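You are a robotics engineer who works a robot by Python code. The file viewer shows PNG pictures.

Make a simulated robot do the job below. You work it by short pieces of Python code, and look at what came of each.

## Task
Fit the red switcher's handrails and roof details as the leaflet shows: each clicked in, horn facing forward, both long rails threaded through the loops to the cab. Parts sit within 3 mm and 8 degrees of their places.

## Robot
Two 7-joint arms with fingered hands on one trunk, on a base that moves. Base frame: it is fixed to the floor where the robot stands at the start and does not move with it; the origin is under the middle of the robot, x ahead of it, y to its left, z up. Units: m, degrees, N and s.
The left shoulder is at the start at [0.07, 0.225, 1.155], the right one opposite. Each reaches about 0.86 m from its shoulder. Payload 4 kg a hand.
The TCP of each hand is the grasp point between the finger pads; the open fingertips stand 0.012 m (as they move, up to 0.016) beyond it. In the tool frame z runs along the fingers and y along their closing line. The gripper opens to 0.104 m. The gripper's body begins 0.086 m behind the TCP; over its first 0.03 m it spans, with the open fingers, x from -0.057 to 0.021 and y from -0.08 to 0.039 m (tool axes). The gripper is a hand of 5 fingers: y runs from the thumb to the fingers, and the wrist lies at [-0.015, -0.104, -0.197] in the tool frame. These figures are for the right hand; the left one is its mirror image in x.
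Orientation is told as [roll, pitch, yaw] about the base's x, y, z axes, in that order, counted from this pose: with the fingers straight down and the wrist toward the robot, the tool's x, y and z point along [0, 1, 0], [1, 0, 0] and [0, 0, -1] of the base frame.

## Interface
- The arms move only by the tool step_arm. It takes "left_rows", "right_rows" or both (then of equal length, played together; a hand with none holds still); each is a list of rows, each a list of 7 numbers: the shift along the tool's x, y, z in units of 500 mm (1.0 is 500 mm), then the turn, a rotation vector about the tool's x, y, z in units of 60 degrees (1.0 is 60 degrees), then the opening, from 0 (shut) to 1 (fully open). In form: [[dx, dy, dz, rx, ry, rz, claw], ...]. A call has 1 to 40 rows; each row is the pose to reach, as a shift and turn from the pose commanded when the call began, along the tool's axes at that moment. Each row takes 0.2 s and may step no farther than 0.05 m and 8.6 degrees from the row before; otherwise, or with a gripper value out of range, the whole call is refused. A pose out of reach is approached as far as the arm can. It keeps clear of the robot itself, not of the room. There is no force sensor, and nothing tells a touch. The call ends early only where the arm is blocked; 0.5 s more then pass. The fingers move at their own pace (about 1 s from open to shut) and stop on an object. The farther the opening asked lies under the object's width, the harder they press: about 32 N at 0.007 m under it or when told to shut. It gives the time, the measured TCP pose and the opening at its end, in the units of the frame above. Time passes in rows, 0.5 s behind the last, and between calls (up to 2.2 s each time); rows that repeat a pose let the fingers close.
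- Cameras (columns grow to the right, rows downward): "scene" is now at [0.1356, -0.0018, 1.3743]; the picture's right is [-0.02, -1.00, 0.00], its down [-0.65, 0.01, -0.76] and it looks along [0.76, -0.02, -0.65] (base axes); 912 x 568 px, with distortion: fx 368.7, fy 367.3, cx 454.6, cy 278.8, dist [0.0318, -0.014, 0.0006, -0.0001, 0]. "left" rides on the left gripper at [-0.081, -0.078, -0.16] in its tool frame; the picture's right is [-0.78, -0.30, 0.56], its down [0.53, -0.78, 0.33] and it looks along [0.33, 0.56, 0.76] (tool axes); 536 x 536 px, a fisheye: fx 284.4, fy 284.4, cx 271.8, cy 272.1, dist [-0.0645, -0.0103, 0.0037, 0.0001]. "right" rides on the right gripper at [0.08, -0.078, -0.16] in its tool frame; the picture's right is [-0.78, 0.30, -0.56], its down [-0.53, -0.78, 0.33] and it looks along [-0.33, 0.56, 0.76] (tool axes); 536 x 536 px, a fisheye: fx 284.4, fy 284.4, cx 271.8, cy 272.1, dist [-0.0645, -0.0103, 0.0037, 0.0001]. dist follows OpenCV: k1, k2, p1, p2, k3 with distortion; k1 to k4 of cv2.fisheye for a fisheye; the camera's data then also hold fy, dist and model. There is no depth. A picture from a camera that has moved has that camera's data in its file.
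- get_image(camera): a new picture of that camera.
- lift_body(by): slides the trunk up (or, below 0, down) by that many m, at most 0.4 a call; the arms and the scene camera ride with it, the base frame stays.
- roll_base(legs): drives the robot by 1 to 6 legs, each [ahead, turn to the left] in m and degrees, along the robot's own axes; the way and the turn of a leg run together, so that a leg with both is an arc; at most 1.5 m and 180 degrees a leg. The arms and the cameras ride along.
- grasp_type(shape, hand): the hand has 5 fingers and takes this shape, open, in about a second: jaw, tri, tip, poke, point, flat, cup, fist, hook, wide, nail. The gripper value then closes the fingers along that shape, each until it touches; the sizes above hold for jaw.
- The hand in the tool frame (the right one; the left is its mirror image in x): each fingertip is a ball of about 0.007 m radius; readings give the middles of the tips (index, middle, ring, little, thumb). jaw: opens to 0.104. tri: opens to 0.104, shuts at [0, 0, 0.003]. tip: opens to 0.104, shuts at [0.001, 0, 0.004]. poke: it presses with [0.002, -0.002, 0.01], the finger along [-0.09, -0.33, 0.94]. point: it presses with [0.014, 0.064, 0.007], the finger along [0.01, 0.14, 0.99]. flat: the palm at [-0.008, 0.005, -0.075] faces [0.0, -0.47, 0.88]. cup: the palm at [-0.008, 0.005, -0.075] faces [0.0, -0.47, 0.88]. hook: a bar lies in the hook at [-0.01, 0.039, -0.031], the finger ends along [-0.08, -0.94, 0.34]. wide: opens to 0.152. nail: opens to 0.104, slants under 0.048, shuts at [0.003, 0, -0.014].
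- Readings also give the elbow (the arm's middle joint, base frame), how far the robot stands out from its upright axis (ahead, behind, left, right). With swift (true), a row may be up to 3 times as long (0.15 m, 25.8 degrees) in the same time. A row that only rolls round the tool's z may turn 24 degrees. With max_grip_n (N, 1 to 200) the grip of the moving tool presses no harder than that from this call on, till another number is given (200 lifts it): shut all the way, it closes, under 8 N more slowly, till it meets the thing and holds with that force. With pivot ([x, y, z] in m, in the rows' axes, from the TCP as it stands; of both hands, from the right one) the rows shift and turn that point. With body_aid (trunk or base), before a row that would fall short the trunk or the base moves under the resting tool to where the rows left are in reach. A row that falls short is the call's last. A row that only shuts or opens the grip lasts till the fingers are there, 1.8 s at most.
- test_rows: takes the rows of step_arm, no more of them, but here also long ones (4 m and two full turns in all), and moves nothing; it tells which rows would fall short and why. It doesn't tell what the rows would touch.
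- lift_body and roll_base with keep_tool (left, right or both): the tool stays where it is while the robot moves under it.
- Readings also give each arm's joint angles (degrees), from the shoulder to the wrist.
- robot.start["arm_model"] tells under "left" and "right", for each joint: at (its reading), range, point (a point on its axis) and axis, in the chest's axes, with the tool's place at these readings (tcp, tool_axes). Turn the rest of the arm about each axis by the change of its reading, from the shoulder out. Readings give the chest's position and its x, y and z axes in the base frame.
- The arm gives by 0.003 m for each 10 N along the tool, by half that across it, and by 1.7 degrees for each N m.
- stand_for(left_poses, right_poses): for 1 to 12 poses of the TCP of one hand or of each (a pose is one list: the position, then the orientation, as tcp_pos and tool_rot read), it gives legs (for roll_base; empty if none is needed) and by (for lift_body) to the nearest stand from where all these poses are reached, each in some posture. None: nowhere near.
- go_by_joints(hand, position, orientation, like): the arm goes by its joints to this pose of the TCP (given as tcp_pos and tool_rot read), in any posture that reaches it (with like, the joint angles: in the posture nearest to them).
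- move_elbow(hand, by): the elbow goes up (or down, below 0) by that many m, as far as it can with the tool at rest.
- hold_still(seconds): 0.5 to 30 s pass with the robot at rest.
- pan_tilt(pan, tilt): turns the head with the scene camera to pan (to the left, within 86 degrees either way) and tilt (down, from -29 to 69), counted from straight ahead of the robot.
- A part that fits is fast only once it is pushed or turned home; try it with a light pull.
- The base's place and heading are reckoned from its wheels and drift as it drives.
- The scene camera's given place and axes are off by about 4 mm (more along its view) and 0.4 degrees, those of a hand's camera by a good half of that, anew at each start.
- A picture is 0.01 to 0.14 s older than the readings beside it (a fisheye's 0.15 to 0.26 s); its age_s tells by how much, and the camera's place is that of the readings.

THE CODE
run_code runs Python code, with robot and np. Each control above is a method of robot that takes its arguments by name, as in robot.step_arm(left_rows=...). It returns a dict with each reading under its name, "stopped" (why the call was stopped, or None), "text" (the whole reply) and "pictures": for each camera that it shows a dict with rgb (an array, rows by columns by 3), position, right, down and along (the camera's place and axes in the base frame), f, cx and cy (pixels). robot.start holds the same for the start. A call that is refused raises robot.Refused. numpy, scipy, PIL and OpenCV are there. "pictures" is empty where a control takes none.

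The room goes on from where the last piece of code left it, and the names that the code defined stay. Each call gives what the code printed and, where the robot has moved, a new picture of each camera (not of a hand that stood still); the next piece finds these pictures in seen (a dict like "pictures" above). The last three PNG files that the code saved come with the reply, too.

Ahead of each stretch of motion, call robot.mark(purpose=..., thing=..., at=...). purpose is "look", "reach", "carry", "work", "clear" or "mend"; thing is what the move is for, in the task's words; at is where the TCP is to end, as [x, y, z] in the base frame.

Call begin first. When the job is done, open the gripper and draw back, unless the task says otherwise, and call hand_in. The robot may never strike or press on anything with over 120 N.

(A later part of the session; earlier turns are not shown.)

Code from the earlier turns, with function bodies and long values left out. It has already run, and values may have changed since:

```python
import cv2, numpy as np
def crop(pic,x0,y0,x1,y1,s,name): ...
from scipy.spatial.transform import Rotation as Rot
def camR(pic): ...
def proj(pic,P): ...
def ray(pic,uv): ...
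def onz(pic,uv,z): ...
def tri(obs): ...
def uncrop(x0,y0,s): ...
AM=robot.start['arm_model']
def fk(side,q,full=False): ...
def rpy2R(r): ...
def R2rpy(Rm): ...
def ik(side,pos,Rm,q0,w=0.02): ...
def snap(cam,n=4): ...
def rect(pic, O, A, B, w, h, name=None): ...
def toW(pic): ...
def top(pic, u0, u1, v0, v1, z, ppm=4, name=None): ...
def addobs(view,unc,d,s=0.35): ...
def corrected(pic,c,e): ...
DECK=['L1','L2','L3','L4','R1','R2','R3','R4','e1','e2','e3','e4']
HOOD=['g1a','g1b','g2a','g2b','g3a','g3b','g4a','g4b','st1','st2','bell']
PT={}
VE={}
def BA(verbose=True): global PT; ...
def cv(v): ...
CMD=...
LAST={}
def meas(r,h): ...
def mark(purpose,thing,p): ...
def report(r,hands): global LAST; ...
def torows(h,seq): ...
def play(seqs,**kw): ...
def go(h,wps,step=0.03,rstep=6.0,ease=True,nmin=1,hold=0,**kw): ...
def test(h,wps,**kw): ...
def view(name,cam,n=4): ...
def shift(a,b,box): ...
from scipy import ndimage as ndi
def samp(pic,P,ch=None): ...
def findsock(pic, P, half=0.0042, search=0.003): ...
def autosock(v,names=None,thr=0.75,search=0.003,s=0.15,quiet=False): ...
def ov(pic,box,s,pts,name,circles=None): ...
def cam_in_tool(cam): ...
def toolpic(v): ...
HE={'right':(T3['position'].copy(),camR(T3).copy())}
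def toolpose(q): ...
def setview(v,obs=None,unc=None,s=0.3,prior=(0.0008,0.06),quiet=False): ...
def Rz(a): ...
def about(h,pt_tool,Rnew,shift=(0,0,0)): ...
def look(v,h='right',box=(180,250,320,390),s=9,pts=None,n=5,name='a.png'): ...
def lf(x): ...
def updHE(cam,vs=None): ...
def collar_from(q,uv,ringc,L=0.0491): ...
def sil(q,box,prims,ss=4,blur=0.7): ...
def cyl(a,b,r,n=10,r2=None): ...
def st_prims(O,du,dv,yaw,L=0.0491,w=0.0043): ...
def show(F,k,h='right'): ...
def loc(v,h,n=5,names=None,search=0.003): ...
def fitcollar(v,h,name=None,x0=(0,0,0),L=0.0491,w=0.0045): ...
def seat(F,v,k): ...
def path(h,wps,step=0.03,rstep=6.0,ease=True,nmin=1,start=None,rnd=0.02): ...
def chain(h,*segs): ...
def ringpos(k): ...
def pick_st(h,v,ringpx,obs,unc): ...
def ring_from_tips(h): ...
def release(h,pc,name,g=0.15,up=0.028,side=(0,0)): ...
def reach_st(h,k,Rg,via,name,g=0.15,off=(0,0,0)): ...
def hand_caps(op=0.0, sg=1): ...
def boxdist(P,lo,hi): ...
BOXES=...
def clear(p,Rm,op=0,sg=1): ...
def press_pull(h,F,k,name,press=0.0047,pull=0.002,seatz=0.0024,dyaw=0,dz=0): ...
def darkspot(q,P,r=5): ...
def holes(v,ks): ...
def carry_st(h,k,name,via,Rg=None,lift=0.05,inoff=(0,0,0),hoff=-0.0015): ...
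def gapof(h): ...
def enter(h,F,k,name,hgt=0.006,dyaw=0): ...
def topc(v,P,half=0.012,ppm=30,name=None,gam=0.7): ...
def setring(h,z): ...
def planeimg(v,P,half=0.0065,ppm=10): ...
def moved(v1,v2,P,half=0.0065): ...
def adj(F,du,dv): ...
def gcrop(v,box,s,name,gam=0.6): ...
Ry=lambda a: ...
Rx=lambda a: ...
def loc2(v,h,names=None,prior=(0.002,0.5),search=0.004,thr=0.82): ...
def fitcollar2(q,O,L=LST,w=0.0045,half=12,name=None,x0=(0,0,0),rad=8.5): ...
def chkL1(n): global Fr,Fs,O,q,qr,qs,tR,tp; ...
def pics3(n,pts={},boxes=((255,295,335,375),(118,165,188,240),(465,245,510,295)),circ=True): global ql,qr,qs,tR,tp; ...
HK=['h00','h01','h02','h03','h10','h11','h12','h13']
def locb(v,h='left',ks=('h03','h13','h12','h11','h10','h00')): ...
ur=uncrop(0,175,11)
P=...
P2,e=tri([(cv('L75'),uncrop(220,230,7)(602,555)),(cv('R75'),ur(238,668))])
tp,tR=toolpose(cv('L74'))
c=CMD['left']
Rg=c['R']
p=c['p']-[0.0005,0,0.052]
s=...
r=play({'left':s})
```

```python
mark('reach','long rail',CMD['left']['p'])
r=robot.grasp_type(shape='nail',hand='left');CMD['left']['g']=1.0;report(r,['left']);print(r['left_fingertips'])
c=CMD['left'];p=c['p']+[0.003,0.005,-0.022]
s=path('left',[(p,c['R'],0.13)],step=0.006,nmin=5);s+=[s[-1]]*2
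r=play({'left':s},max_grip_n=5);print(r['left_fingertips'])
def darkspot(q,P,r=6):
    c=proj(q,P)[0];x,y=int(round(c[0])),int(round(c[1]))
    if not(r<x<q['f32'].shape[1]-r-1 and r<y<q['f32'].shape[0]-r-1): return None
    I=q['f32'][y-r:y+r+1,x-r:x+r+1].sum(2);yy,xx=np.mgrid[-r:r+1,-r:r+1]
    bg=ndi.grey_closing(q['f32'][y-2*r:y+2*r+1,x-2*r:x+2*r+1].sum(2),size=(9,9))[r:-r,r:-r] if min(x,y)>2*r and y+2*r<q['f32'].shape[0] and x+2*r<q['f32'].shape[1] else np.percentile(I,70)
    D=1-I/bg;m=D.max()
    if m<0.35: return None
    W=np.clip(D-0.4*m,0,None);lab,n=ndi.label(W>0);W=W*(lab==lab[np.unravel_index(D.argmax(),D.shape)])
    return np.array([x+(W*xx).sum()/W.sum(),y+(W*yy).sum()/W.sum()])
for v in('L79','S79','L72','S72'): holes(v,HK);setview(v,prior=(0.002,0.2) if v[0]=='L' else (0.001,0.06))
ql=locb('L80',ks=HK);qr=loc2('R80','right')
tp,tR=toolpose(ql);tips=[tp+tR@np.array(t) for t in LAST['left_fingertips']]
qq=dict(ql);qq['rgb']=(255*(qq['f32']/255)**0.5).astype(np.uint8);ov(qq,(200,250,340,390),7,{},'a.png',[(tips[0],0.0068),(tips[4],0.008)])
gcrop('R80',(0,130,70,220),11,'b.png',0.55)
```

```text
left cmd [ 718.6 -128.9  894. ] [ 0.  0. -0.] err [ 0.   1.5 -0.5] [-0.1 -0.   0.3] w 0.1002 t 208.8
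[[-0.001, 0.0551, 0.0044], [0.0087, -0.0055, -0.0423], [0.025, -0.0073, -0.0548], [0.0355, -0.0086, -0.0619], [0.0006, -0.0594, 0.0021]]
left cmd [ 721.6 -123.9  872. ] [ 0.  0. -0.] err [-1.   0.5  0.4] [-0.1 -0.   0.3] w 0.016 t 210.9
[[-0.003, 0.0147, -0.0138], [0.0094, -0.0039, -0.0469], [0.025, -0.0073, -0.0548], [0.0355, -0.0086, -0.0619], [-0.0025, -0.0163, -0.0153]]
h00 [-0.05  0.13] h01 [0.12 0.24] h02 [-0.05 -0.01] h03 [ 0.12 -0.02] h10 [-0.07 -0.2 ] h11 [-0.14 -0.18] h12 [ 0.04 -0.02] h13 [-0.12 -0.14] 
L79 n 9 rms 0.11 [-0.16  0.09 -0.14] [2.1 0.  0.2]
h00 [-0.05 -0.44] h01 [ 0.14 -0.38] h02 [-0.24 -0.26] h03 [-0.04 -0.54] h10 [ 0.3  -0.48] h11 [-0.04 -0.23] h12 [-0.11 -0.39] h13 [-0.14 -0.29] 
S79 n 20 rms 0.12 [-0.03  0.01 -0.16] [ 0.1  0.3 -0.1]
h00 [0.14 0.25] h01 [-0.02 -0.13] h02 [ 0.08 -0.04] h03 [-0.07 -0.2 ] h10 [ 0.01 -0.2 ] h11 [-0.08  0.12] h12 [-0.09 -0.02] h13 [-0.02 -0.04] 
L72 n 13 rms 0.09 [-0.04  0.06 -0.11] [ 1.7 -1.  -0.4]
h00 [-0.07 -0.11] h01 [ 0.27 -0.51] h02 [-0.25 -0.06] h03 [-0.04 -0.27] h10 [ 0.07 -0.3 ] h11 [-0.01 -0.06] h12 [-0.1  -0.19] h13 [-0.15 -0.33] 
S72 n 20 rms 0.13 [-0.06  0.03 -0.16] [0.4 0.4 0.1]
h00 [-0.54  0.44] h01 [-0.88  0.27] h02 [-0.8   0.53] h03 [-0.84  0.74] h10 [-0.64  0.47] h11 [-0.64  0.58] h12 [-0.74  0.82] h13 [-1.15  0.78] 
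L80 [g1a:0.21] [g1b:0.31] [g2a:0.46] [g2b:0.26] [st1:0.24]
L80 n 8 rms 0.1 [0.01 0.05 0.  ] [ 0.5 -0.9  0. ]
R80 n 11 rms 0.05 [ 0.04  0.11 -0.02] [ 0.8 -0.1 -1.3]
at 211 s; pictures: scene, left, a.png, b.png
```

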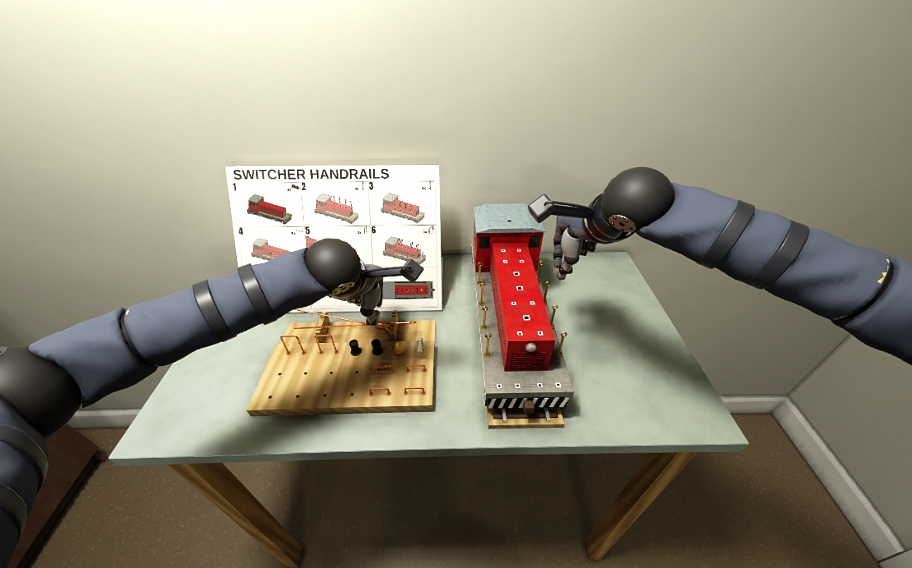

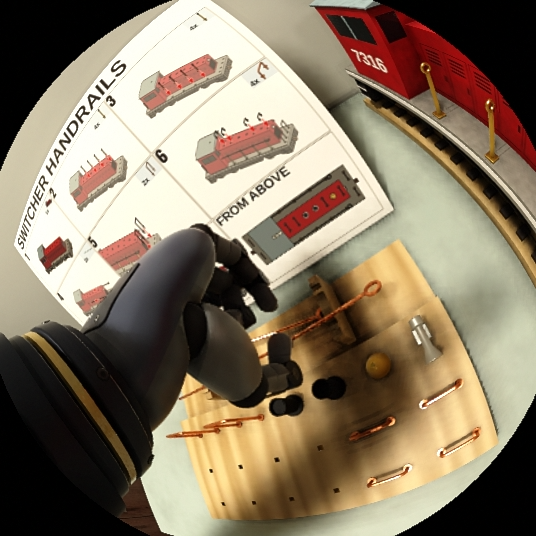

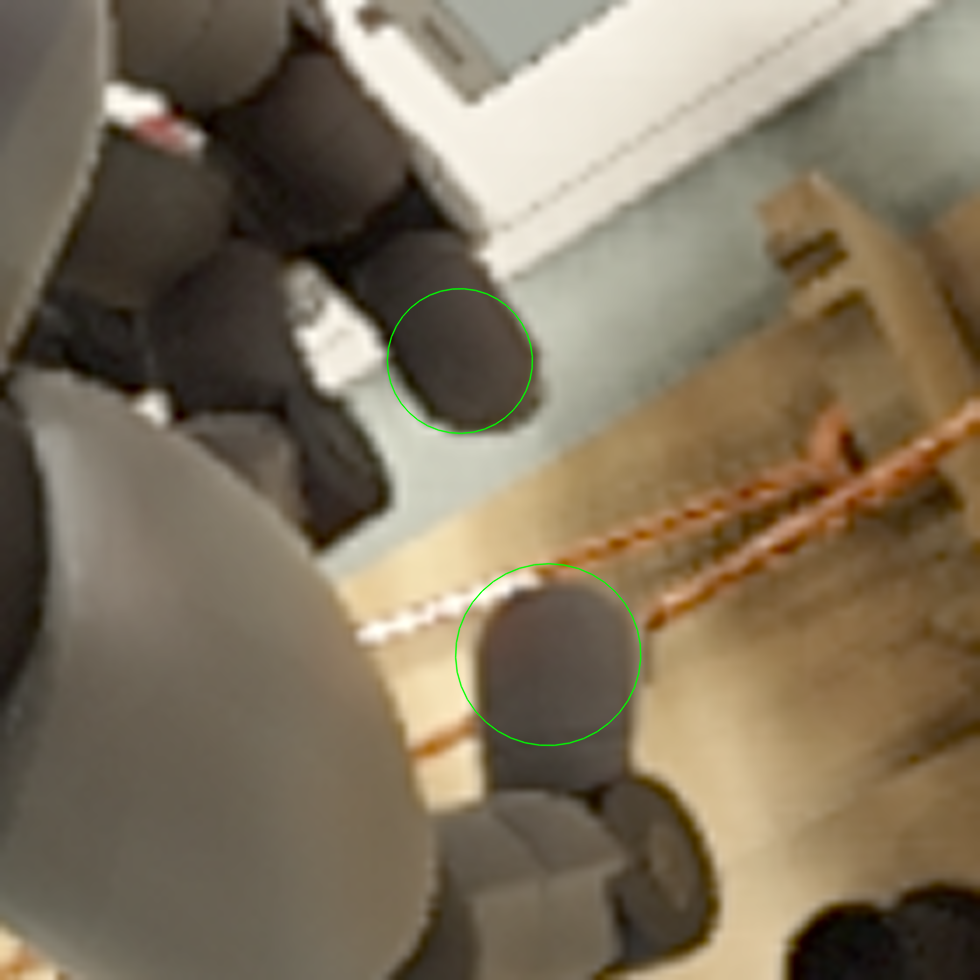

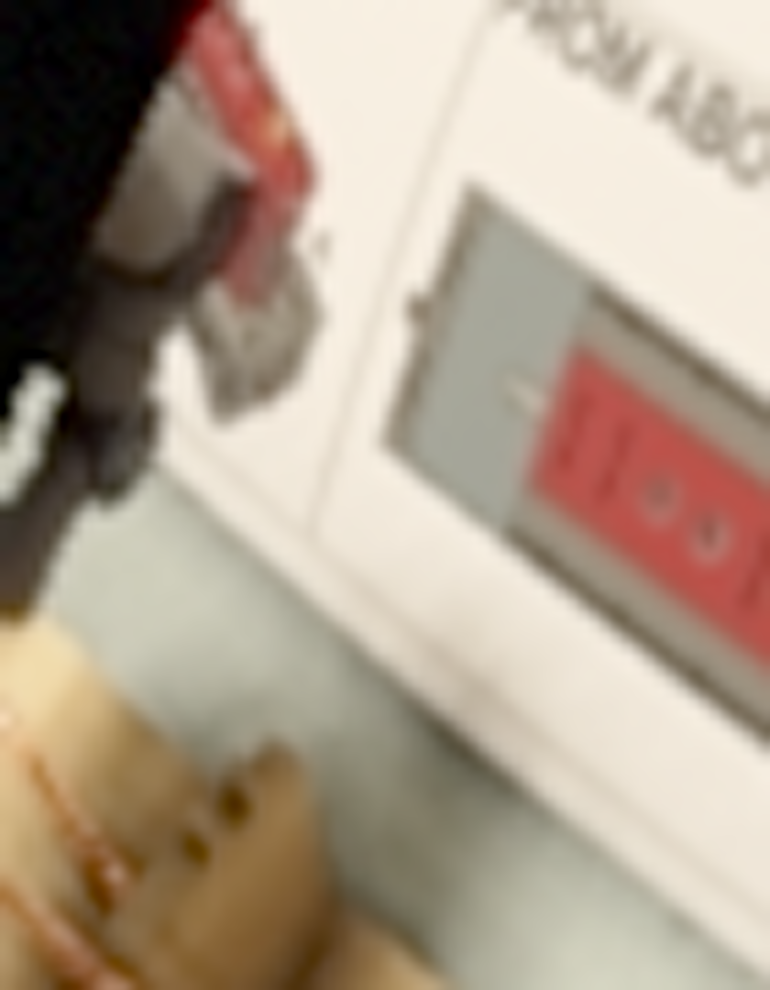

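```python
ql,qs,qr=cv('L79'),cv('S79'),cv('R79');ul=uncrop(250,270,7);us=uncrop(270,295,7);ur=uncrop(0,165,11);uc=uncrop(170,340,8);u80=uncrop(200,250,7)
rg1,e=tri([(ql,ul(862,191)),(qs,us(995,194)),(qr,ur(249,733))]);print('ring1',rg1*1000,e)
t1,e=tri([(ql,uc(163,473)),(qs,us(168,238))]);print('tip1',t1*1000,e,np.linalg.norm(t1-rg1),(t1-rg1)/np.linalg.norm(t1-rg1))
def line3(obs):
    N=[];D=[]
    for q,a,b in obs:
        n=np.cross(ray(q,a)[0],ray(q,b)[0]);n/=np.linalg.norm(n);N.append(n);D.append(n@q['position'])
    N=np.array(N);d=np.linalg.svd(N)[2][-1];P=np.linalg.lstsq(np.r_[N,d[None]],np.r_[D,d@[0.74,-0.1,0.83]],rcond=None)[0];return P,d,N@P-D
P,d,e=line3([(ql,ul(90,514),ul(490,366)),(qs,us(100,90),us(680,205))]);d*=np.sign(d[1]);print('rail2',d,[((P+d*(v-P[1])/d[1])*1000).round(1) for v in(-0.135,-0.1,-0.05,-0.005,0.08)])
# visibility of the tip for a ring pinch
q=cv('L70');tp,tR=toolpose(q);cl=np.array([-0.15,0.988,0.03]);pts={}
for b in(0,20,40,50,60,65,70,75,80,90):
    d=np.array([np.sin(np.radians(b)),0,np.cos(np.radians(b))]);d-=cl*(cl@d);d/=np.linalg.norm(d);pts[str(b)]=tp+tR@(np.array([-0.001,0,0.004])+0.2266*d)
ov(q,(130,280,380,480),4,pts,'a.png');
ov(qs,(270,295,425,350),7,{'_':rg1,'_t':t1},'b.png');gcrop('S79',(370,315,400,340),30,'c.png',0.7)
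```

```text
ring1 [ 722.7858 -187.465   842.273 ] [array([-1.2,  0.2]), array([ 0.4, -0. ]), array([-0.1,  0.4])]
tip1 [717.4543  38.5787 837.5107] [array([0.3, 0.1]), array([-0.1, -0.1])] 0.22615668898184027 [-0.0236  0.9995 -0.0211]
rail2 [0.0603 0.9643 0.258 ] [array([ 740.7, -135. ,  806.7]), array([ 742.9, -100. ,  816.1]), array([746. , -50. , 829.5]), array([748.8,  -5. , 841.5]), array([754.1,  80. , 864.2])]
at 211 s; pictures: a.png, b.png, c.png
```

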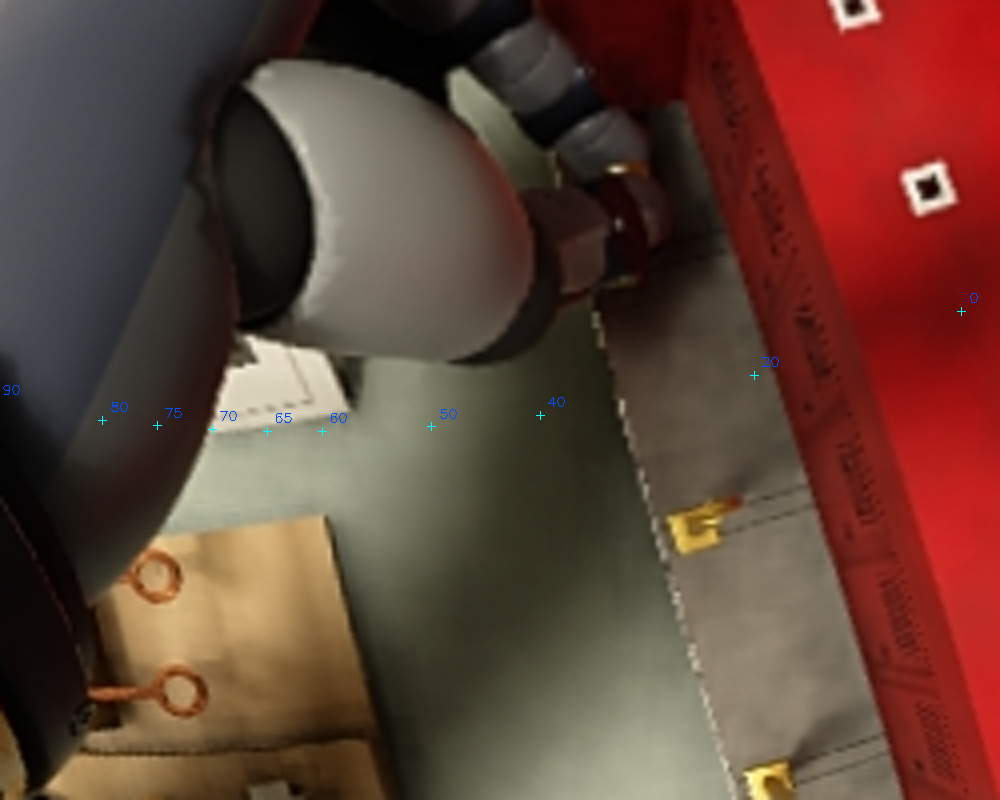

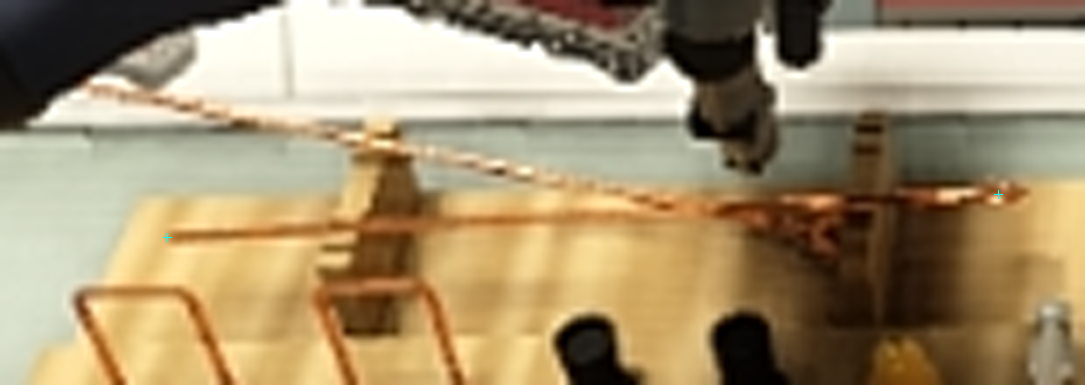

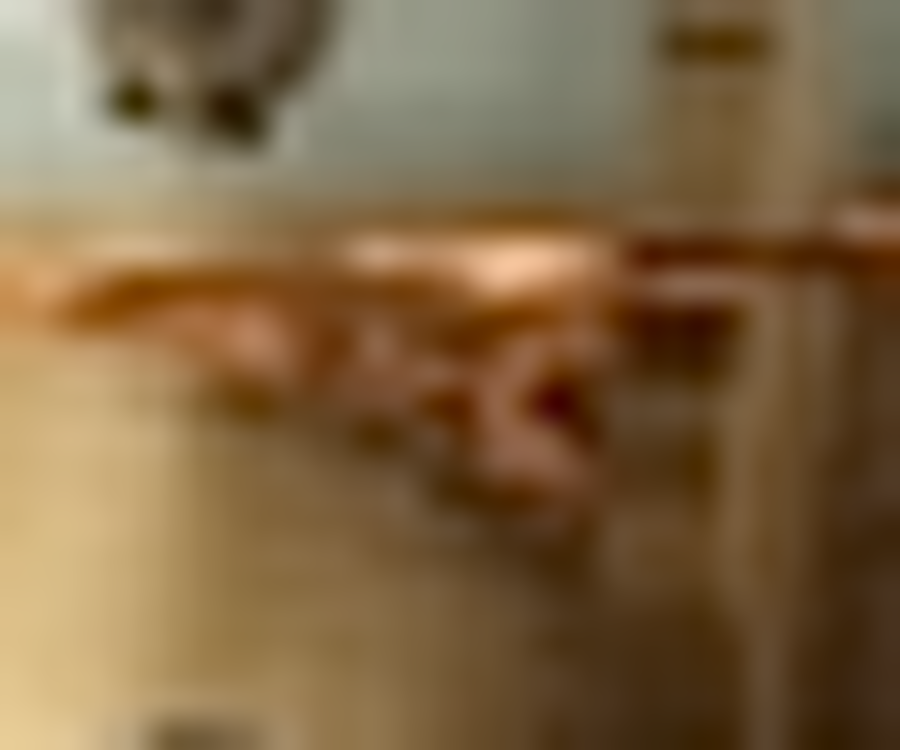

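```python
print(cv('S79')['position'],cv('S79')['along']);print({k:v for k,v in LAST.items() if k not in('pictures','text')})
print(AM['left']['range'])
cl=np.array([-0.13,0.99,0.03]);cl/=np.linalg.norm(cl)
def Rrail(beta,psi,d=(1,0,0),cl=cl):
    """hand orientation so that a rail at angle beta from tool z points along d; psi = roll about the rail (0: closing line level, + = hand pitch +)"""
    a=np.array([np.sin(np.radians(beta)),0,np.cos(np.radians(beta))]);a-=cl*(cl@a);a/=np.linalg.norm(a);T=np.stack([a,cl,np.cross(a,cl)],1)
    d=np.array(d,float);d/=np.linalg.norm(d);y=np.cross(d,[0,0,1]);y/=np.linalg.norm(y);Wm=np.stack([d,y,np.cross(d,y)],1)
    return Rot.from_rotvec(d*np.radians(psi)).as_matrix()@Wm@T.T
print(R2rpy(Rrail(72,0,(0,1,0))),R2rpy(Rrail(72,20,(0,1,0))),R2rpy(Rrail(72,0)))
for side,v in(('L',-0.3195),('R',-0.4375)):
    for psi in(-40,-25,-15,0,15,25,35):
        Rm=Rrail(72,psi);out=[]
        for u in(0.56,0.575,0.603):
            p=np.array([u,v,0.926])-Rm@[-0.001,0,0.004];out.append((clear(p,Rm,0,-1)['hood'],clear(p,Rm,0.005,-1)['hood']))
        print(side,psi,out)
```

```text
[ 0.236  -0.2626  1.37  ] [ 0.7582 -0.0115 -0.652 ]
{'stopped': None, 'time_s': 210.9, 'left_tcp_pos': [0.7307, 0.0227, 0.8724], 'left_tool_rot': [-0.1, 0.0, 11.8], 'left_gripper_width': 0.016, 'left_shape': 'nail', 'left_fingertips': [[-0.003, 0.0147, -0.0138], [0.0094, -0.0039, -0.0469], [0.025, -0.0073, -0.0548], [0.0355, -0.0086, -0.0619], [-0.0025, -0.0163, -0.0153]], 'left_joint angles': [70.6, 36.1, -78.0, 95.6, 42.4, -72.7, 62.5], 'left_elbow': [0.3977, 0.2299, 1.0673], 'right_tcp_pos': [0.8005, -0.2971, 0.9717], 'right_tool_rot': [2.8, -3.1, 11.4], 'right_gripper_width': 0.0117, 'right_shape': 'tip', 'right_fingertips': [[0.0012, 0.0135, 0.0039], [-0.009, -0.0036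, -0.0473], [-0.0249, -0.0081, -0.0544], [-0.0362, -0.0083, -0.0613], [-0.0005, -0.0147, 0.0028]], 'right_joint angles': [81.4, 46.4, -77.1, 100.4, -125.7, 71.7, -122.9], 'right_elbow': [0.5436, -0.614, 1.1222], "left joints allow a turn about the tool's z of": [130.0, -130.0], 'trunk travel left (down, up)': [-0.65, 0.29], 'robot x, y, heading': [0.1508, -0.2334, 11.4], 'stands out': [0.678, 0.27, 0.476, 0.524], 'chest position': [0.1509, -0.2342, 1.1556], 'chest axes': [[0.9801, 0.1983, -0.0002], [-0.1983, 0.9801, 0.0], [0.0002, 0.0, 1.0]], 'head pan, tilt': [-1.2, 40.8]}
[[-66.0, 170.0], [-23.0, 147.0], [-147.0, 147.0], [2.0, 144.0], [-164.0, 164.0], [-115.0, 115.0], [-172.0, 172.0]]
[18.     -3.9698  6.574 ] [20.3334 15.8965  6.8202] [ 18.      -3.9698 -83.426 ]
L -40 [(21.9, 21.9), (14.0, 14.0), (13.3, 13.3)]
L -25 [(21.2, 21.2), (11.2, 11.1), (8.3, 8.3)]
L -15 [(20.0, 20.0), (8.5, 8.5), (3.4, 3.4)]
L 0 [(16.0, 16.0), (5.2, 5.2), (-4.8, -4.8)]
L 15 [(12.8, 12.8), (-0.3, -0.3), (-8.9, -8.9)]
L 25 [(11.8, 11.8), (-3.2, -3.2), (-9.0, -9.0)]
L 35 [(11.8, 11.8), (-3.2, -3.2), (-9.4, -9.4)]
R -40 [(14.1, 14.1), (0.5, 0.5), (-15.3, -15.3)]
R -25 [(17.6, 17.6), (3.1, 3.1), (-13.1, -13.1)]
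R -15 [(17.9, 17.9), (3.4, 3.3), (-11.6, -11.6)]
R 0 [(18.5, 18.5), (4.5, 4.5), (-10.3, -10.3)]
R 15 [(19.9, 19.9), (6.8, 6.8), (-2.3, -2.3)]
R 25 [(21.1, 21.1), (9.5, 9.5), (3.3, 3.2)]
R 35 [(21.7, 21.7), (12.6, 12.6), (8.5, 8.5)]
at 211 s; pictures: none, as the robot has not moved
```

```python
RT=np.array([-0.001,0,0.004])
def tp_(ring,Rm): return np.array(ring)-Rm@RT
d1=(t1-rg1)/np.linalg.norm(t1-rg1)
for side,v,psi0,psi1 in(('R',-0.4375,0,30),('L',-0.3195,0,-25)):
  for beta in(72,85):
    Rp=Rrail(beta,-15,d1);R0=Rrail(beta,psi0);R1=Rrail(beta,psi1)
    wps=[(tp_(rg1,Rp),Rp,0),(tp_(rg1+[0,0,0.09],Rp),Rp,0),(tp_([0.50,-0.25,0.94],Rp),Rrail(beta,-8,(0.5,0.86,0)),0),(tp_([0.38,v,0.926],R0),R0,0),(tp_([0.5,v,0.926],R0),R0,0),(tp_([0.603,v,0.926],R1),R1,0)]
    s=path('left',wps,step=0.06,rstep=12,ease=False)
    print(side,beta,len(s),robot.test_rows(left_rows=torows('left',s))['text'][:700]);print()
```

```text
R 72 18 every row is in reach
left fingertips at the last pose, as now bent (base frame): [[0.676, -0.329, 0.934], [0.675, -0.328, 0.974], [0.687, -0.328, 0.987], [0.695, -0.329, 0.997], [0.668, -0.304, 0.949]]

R 85 17 left hand would fall short: row 17 (row 17: the arm would meet the other arm; short by 0.023 m and 7.0 degrees; the last pose is in reach with the trunk moved by 0.1 m; with body_aid the robot looks for a place from which the rows are in reach)
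left fingertips at the last pose, as now bent (base frame): [[0.68, -0.329, 0.935], [0.686, -0.326, 0.974], [0.701, -0.323, 0.985], [0.711, -0.323, 0.993], [0.672, -0.304, 0.95]]

L 72 17 left hand would fall short: row 11, 12, 13 (row 11: joint 4 at its end (1 is at the shoulder); short by 0.021 m and 9.0 degrees; another posture of the arm reaches the last pose; with body_aid the robot looks for a place from which the rows are in reach)
left fingertips at the last pose, as now bent (base frame): [[0.649, -0.198, 0.948], [0.642, -0.166, 0.97], [0.652, -0.154, 0.978], [0.658, -0.146, 0.986], [0.641, -0.173, 0.934]]

L 85 17 every row is in reach
left fingertips at the last pose, as now bent (base frame): [[0.653, -0.197, 0.948], [0.653, -0.164, 0.97], [0.666, -0.152, 0.976], [0.674, -0.145, 0.982], [0.645, -0.171, 0.936]]
at 211 s; pictures: scene
```

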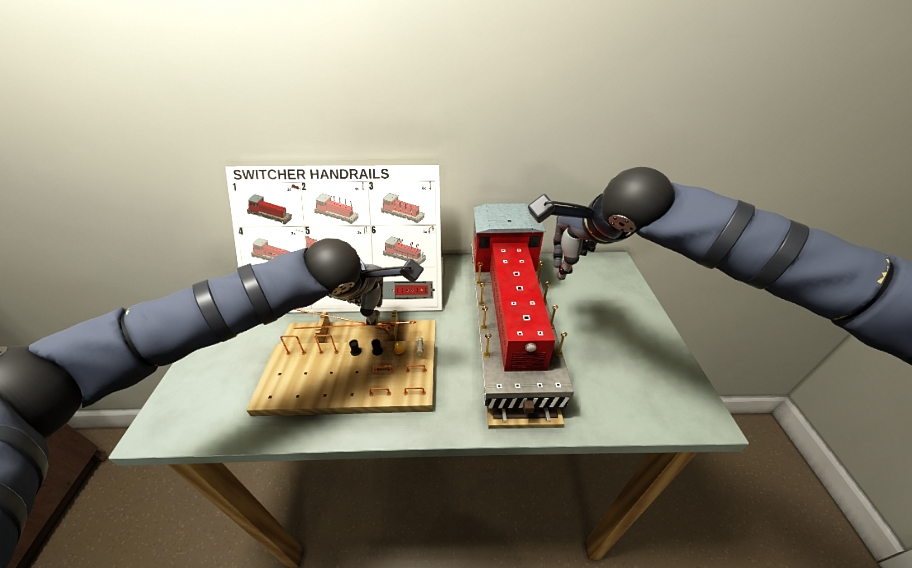

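```python
PT['rg1']=rg1
Rp=Rrail(72,-15,d1);off=np.array([-0.001,-0.0007,0.0003]);tg=tp_(rg1,Rp)-off;print(R2rpy(Rp))
mark('reach','long rail (by its ring)',tg)
r=robot.grasp_type(shape='tip',hand='left');CMD['left']['g']=1.0
s=path('left',[(tg+[0,-0.003,0.03],Rp,0.2),(tg+[0,-0.001,0.015],Rp,0.2)],step=0.02,rstep=6);s+=[s[-1]]*2
r=play({'left':s},max_grip_n=5);print(r['left_fingertips'])
ql=locb('L81',ks=HK);qr=loc2('R81','right')
def overlay(v,box,pts,name,gam=0.55,h='left'):
    tips=[tp+tR@np.array(t) for t in LAST[h+'_fingertips']]
    sc=max(1,int(980/max(box[2]-box[0],box[3]-box[1])));qq=dict(cv(v));qq['rgb']=(255*(qq['f32']/255)**gam).astype(np.uint8);ov(qq,box,sc,pts,name,[(tips[0],0.0065),(tips[4],0.0075)]);print(name,'scale',sc)
tp,tR=toolpose(ql);print('tool-cmd',(tp-CMD['left']['p'])*1000,'ring in tool',tR.T@(rg1-tp)*1000)
overlay('L81',(240,275,360,395),{'rg1':rg1},'a.png');overlay('R81',(0,180,70,260),{'rg1':rg1},'b.png')
```

```text
[ 14.9409 -18.7171   8.6909]
left cmd [ 722.5 -188.   860.9] [ 14.9 -18.7   8.7] err [-1.7 -0.   0. ] [-0.26  0.18  0.13] w 0.0185 t 214.3
[[0.0004, 0.0158, 0.0052], [0.0094, -0.0039, -0.0469], [0.0245, -0.0066, -0.055], [0.0355, -0.0086, -0.0619], [0.0, -0.018, 0.0033]]
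h00 [-0.46 -0.11] h01 [-0.61 -0.08] h02 [-0.91  0.01] h03 [-1.25 -0.04] h10 [-0.49 -0.03] h11 [-0.74  0.02] h12 [-1.06 -0.06] h13 [-1.17  0.44] 
L81 [g1a:0.62]
L81 n 8 rms 0.08 [-0.12 -0.06  0.04] [ 0.9 -1.8 -0.5]
R81 n 11 rms 0.05 [ 0.05  0.11 -0.01] [ 0.8 -0.3 -1.3]
tool-cmd [-1.9802 -1.6965 -0.8597] ring in tool [-2.6985 -3.1265 17.5534]
a.png scale 8
b.png scale 12
at 214 s; pictures: scene, left, a.png, b.png
```

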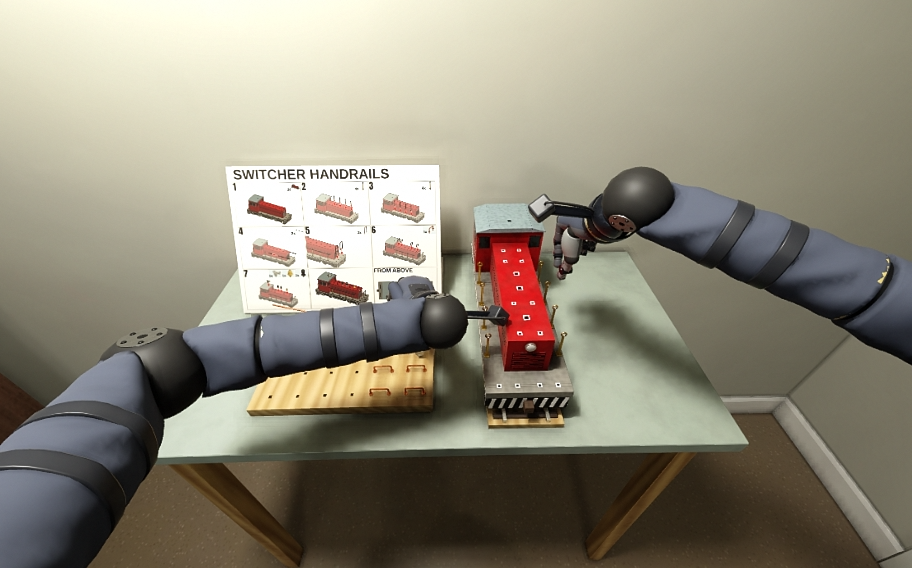

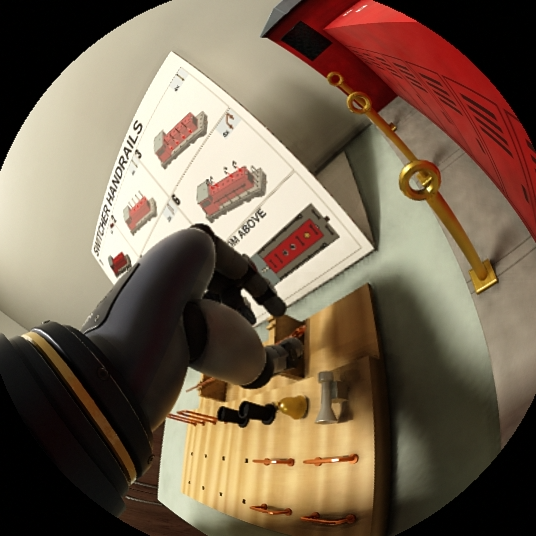

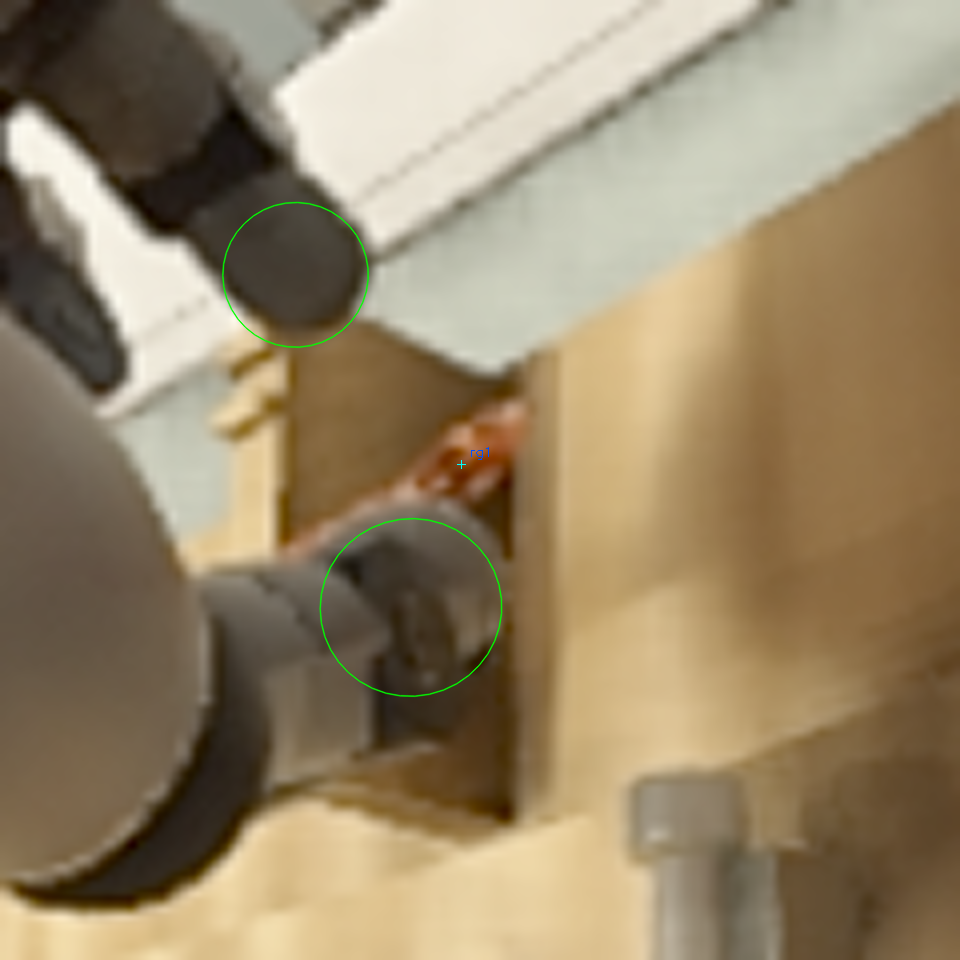

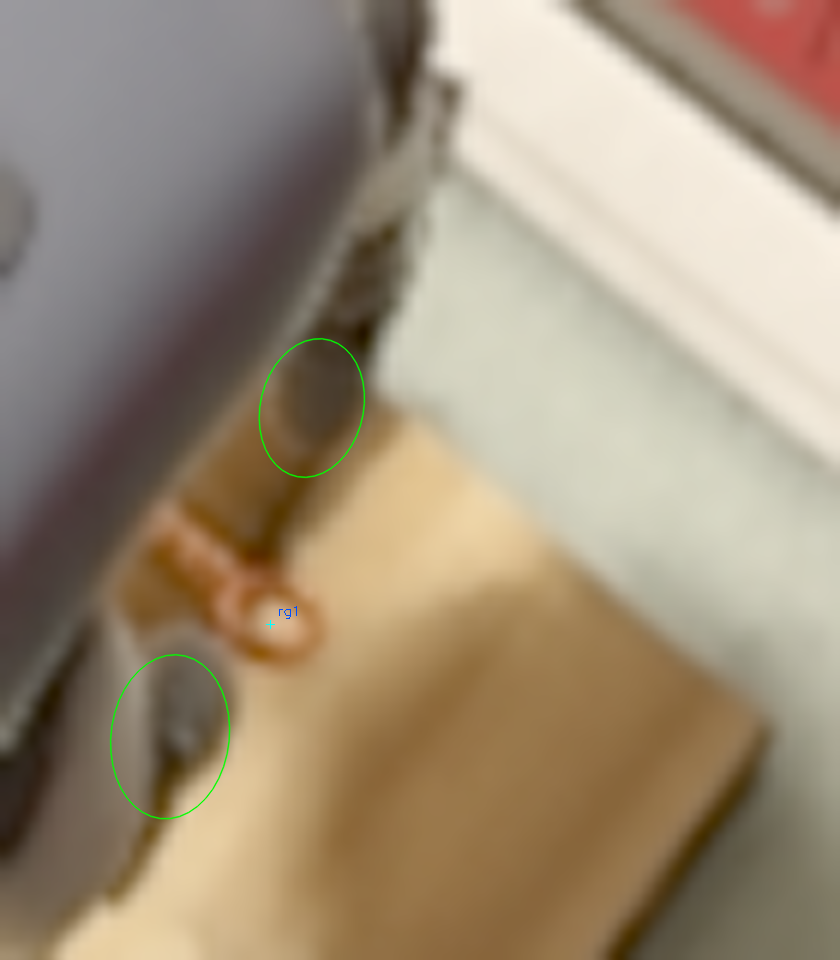

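```python
print('cam',ql['position']*1000);print({k:proj(ql,PT[k]+[0,0,0.0495])[0].round(0) for k in('L1','L2','L3','L4')})
view('S81','scene',8);autosock('S81',HOOD+DECK[8:],quiet=True,thr=0.82);setview('S81',prior=(0.001,0.06))
ov(cv('S81'),(440,280,540,370),10,{'cam':ql['position'],'L4':PT['L4']+[0,0,0.0495]},'a.png')
ov(qr,(0,250,200,536),3,{'cam':ql['position'],'L4':PT['L4']+[0,0,0.0495]},'b.png')
P,e=tri([(ql,uncrop(240,275,8)(472,457)),(qr,uncrop(0,180,12)(270,615))]);print('ring',P*1000,e,rg1*1000)
```

```text
cam [ 627.0437 -322.8904  963.0218]
{'L1': array([333.,  77.]), 'L2': array([356., 101.]), 'L3': array([416., 178.]), 'L4': array([499., 509.])}
S81 n 12 rms 0.07 [ 0.01 -0.01 -0.01] [-0.2  0.   0.1]
ring [ 724.4726 -185.8357  840.046 ] [array([-0.6,  0.6]), array([0.4, 0. ])] [ 722.7858 -187.465   842.273 ]
at 214 s; pictures: a.png, b.png
```

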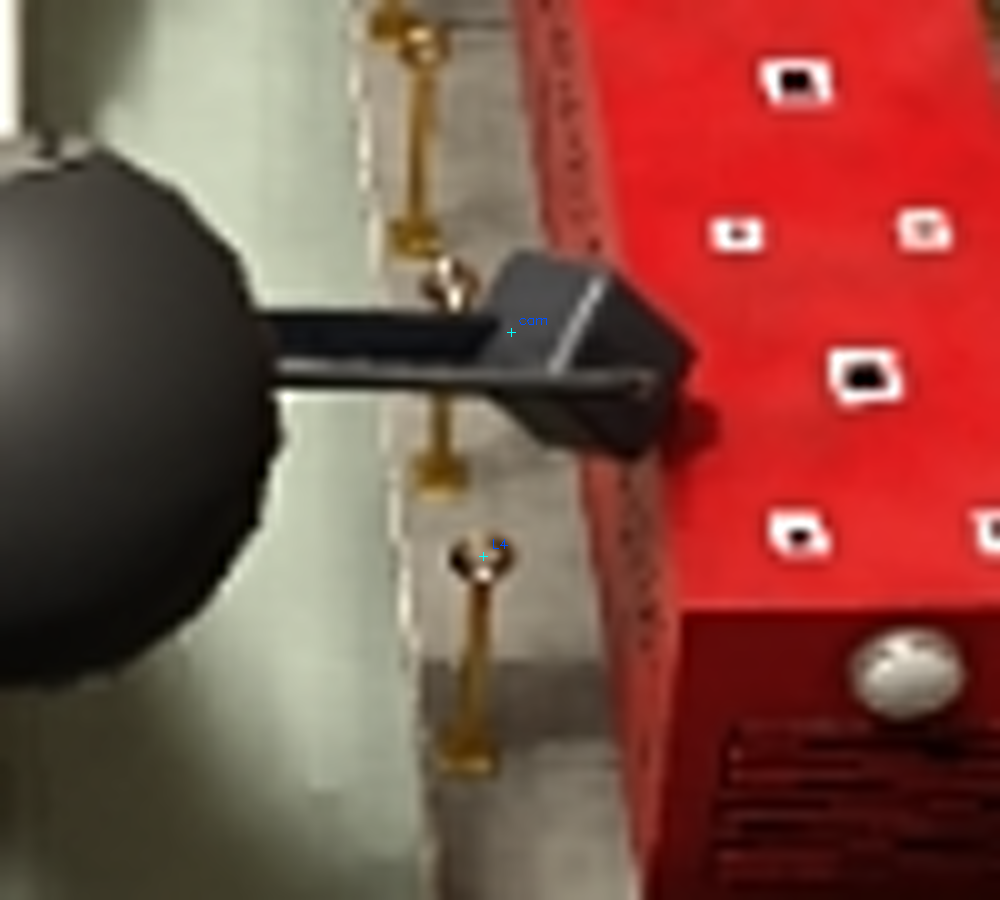

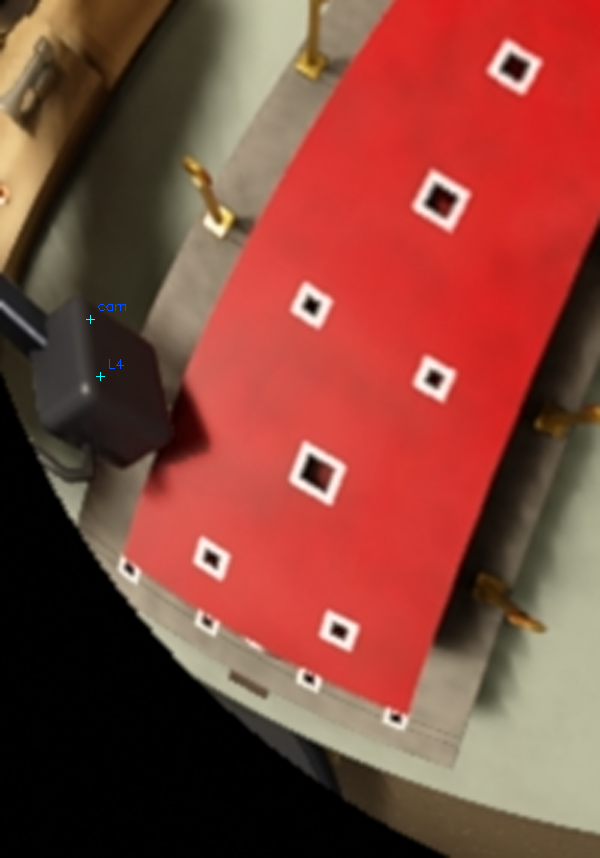

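```python
rg1=np.array([0.7231,-0.1884,0.8422]);PT['rg1']=rg1
def camclear(p,Rm,h='left'):
    P,M=HE[h];c=p+Rm@(P-0.012*M[:,2]);d={k:round(float(boxdist(c[None],*b)[0]-0.019)*1000,1) for k,b in BOXES.items()}
    d['st']=round(min(np.linalg.norm(c-(PT[k]+[0,0,0.05])) for k in DECK[:8])*1000-25,1);return d
print('now',camclear(CMD['left']['p'],CMD['left']['R']))
off=tp-CMD['left']['p'];RT=np.array([-0.0006,-0.0007,0.0042])
Rp=Rrail(81,-12,d1);tg=tp_(rg1,Rp)-off;print(R2rpy(Rp),camclear(tg,Rp))
s=path('left',[(tg+[0,0,0.009],Rp,0.2)],rstep=3.2,ease=False)+[(tg+[0,0,z],Rp,0.2) for z in(0.004,0.001,0,0)]
print([min(camclear(p,Rm).values()) for p,Rm,g in s])
mark('reach','long rail (by its ring)',tg)
r=play({'left':s});print(r['left_fingertips'])
ql=locb('L82',ks=HK);qr=loc2('R82','right')
tp,tR=toolpose(ql);print('tool-cmd',(tp-CMD['left']['p'])*1000,'ring in tool',tR.T@(rg1-tp)*1000)
overlay('L82',(240,275,340,375),{'rg1':rg1,'pinch':tp+tR@RT},'a.png');overlay('R82',(0,190,60,260),{'rg1':rg1,'pinch':tp+tR@RT},'b.png')
```

```text
now {'cab': 190.8, 'roof': 186.7, 'roof2': 186.9, 'hood': 4.2, 'st': np.float64(17.5)}
[  6.2372 -14.637    9.0147] {'cab': 188.1, 'roof': 183.7, 'roof2': 186.2, 'hood': 29.8, 'st': np.float64(30.2)}
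[14.6, 25.1, 35.5, 32.2, 30.4, 29.8, 29.8]
left cmd [ 724.7 -186.6  847.3] [  6.2 -14.6   9. ] err [-0.5  0.5 -0.2] [-0.04  0.03 -0.32] w 0.0196 t 215.8
[[0.0004, 0.0158, 0.0052], [0.0094, -0.0039, -0.0469], [0.0256, -0.007, -0.0553], [0.0355, -0.0086, -0.0619], [0.0, -0.018, 0.0033]]
h00 [0.54 0.12] h01 [0.46 0.31] h02 [0.31 0.26] h03 [0.42 0.47] h10 [0.5  0.24] h11 [0.49 0.36] h12 [0.39 0.68] h13 [0.25 0.79] 
L82 [g1a:0.70] [g2a:0.63]
L82 n 8 rms 0.07 [-0.17 -0.09 -0.04] [ 1.6 -0.9  0.8]
R82 n 11 rms 0.05 [ 0.03  0.1  -0.01] [ 0.9 -0.4 -1.4]
tool-cmd [-1.3067 -1.1203  0.4638] ring in tool [-1.1655 -1.7548  5.2395]
a.png scale 9
b.png scale 14
at 216 s; pictures: scene, left, a.png, b.png
```

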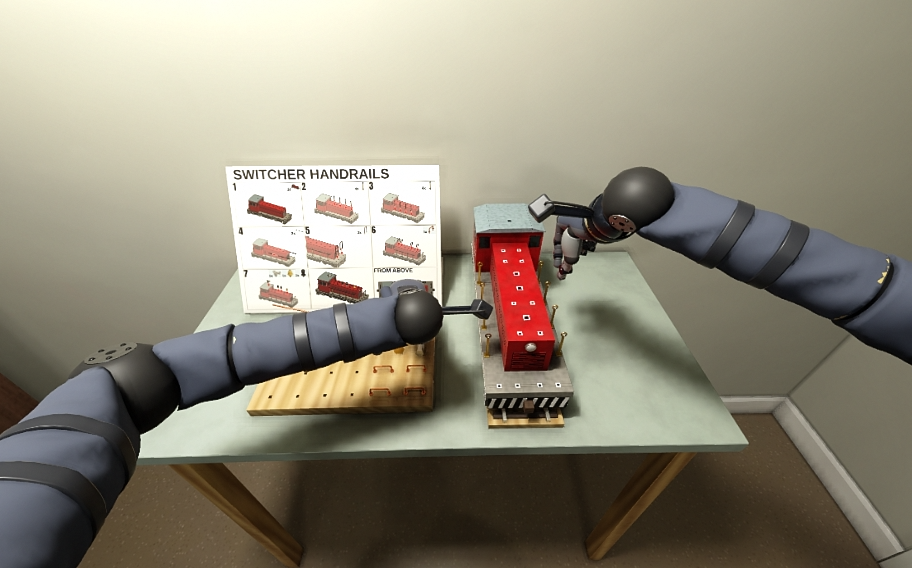

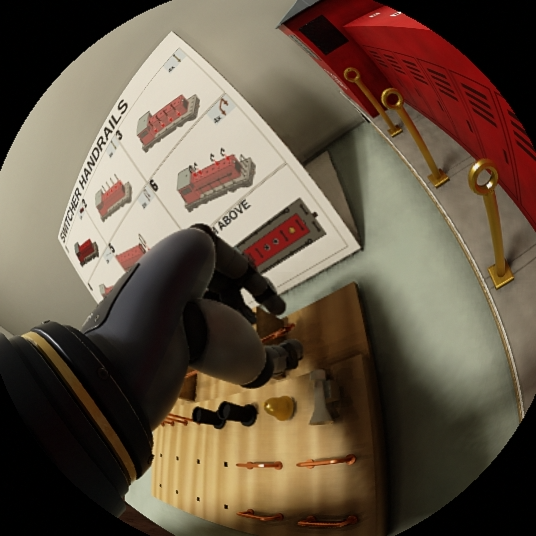

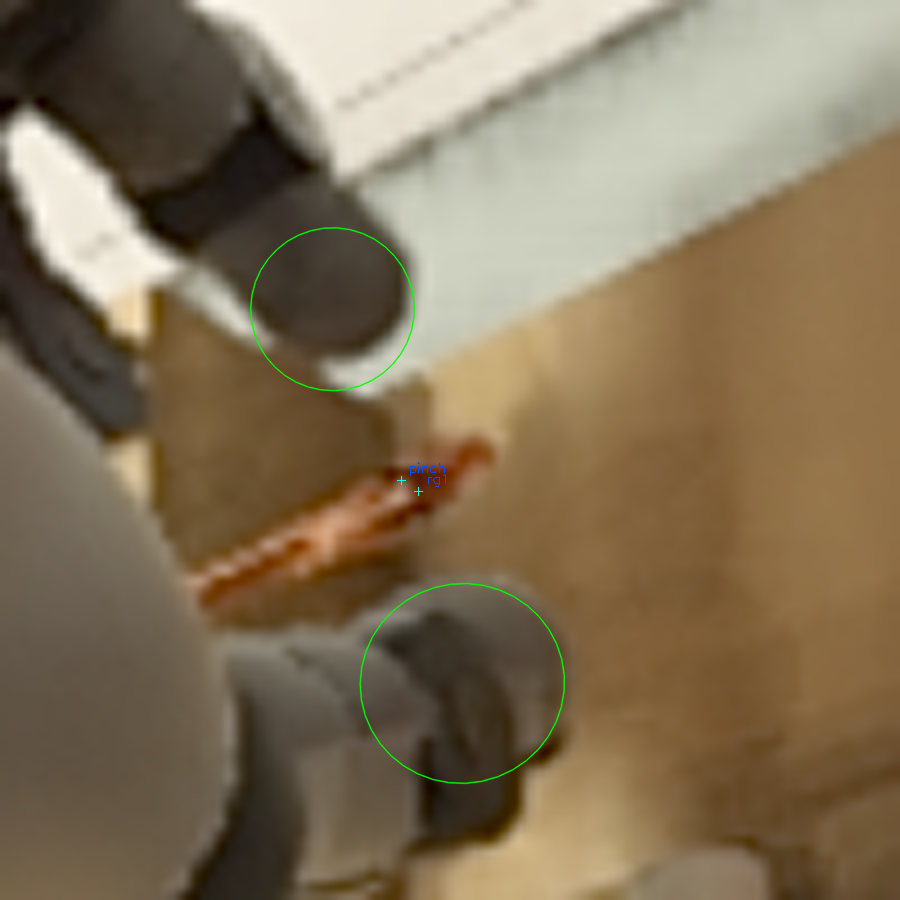

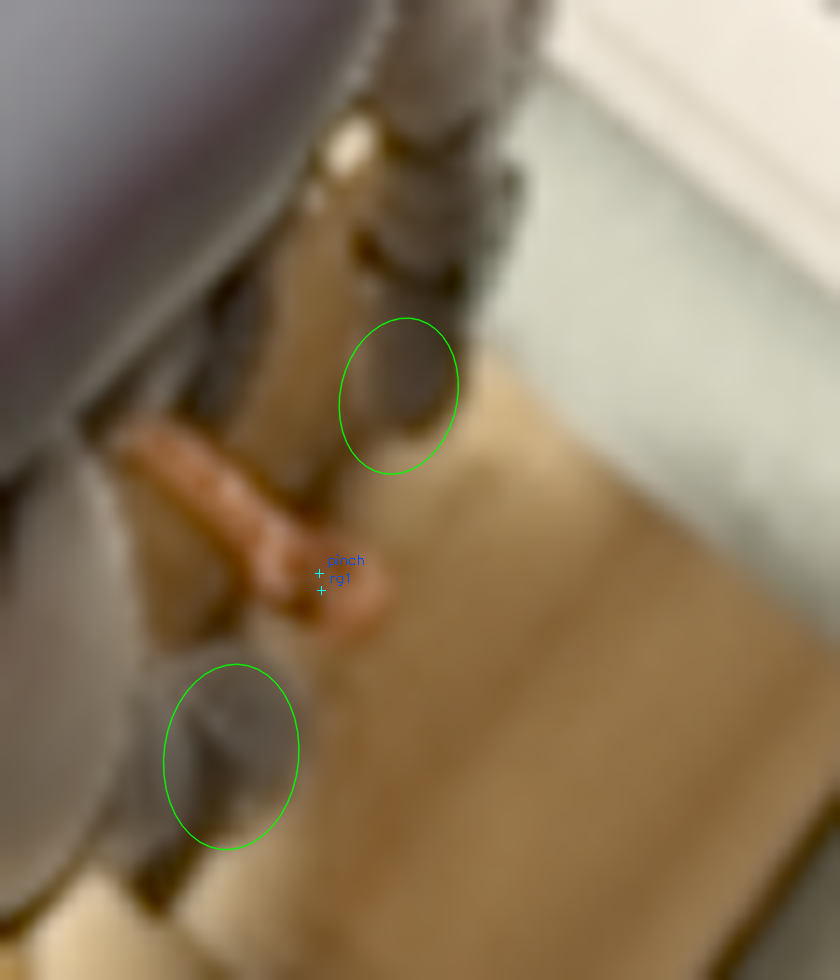

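```python
c=CMD['left'];Rg=c['R'];p=c['p']+[-0.0004,0,-0.0004]
mark('reach','long rail (by its ring)',p)
r=play({'left':[(p,Rg,0.2),(p,Rg,0.0),(p,Rg,0.0)]},max_grip_n=5);print(r['left_fingertips'][0],r['left_fingertips'][4],gapof('left'))
view('L83','left',1);VE['L83']=VE['L82'];tp,tR=toolpose(cv('L83'));overlay('L83',(240,275,340,375),{'rg1':rg1},'a.png')
if 0.0105<gapof('left')<0.0155:
    R2_=Rrail(81,0,d1);p2=about('left',RT,R2_,[0,0,0.055])
    mark('carry','long rail',p2)
    s=[(p+[0,0,z],Rg,0) for z in(0.002,0.006,0.012)];s+=path('left',[(p2,R2_,0)],start=s[-1],step=0.014,rstep=4);s+=[s[-1]]
    r=play({'left':s});print(r['left_fingertips'][0],r['left_fingertips'][4],gapof('left'))
    view('S84','scene',1);VE['S84']=VE['S79'];gcrop('S84',(250,270,440,360),6,'b.png',0.8)
    view('L84','left',1);VE['L84']=VE['L72'];gcrop('L84',(150,280,350,440),5,'c.png',0.6)
```

```text
left cmd [ 724.3 -186.6  846.9] [  6.2 -14.6   9. ] err [-0.7  2.3 -0.8] [-0.04  0.03 -0.12] w 0.0 t 217.7
[-0.0011, 0.0056, 0.005] [-0.0001, -0.0048, 0.0037] 0.01052853266129711
a.png scale 9
left cmd [ 725.2 -186.6  901.9] [ 7.8 -2.7  8.5] err [-0.1  1.   0.9] [-0.12  0.12  0.17] w 0.0 t 219.7
[-0.0013, 0.0056, 0.0035] [0.0008, -0.0038, 0.0039] 0.009640020746865641
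at 220 s; pictures: scene, left, a.png, b.png, c.png
```

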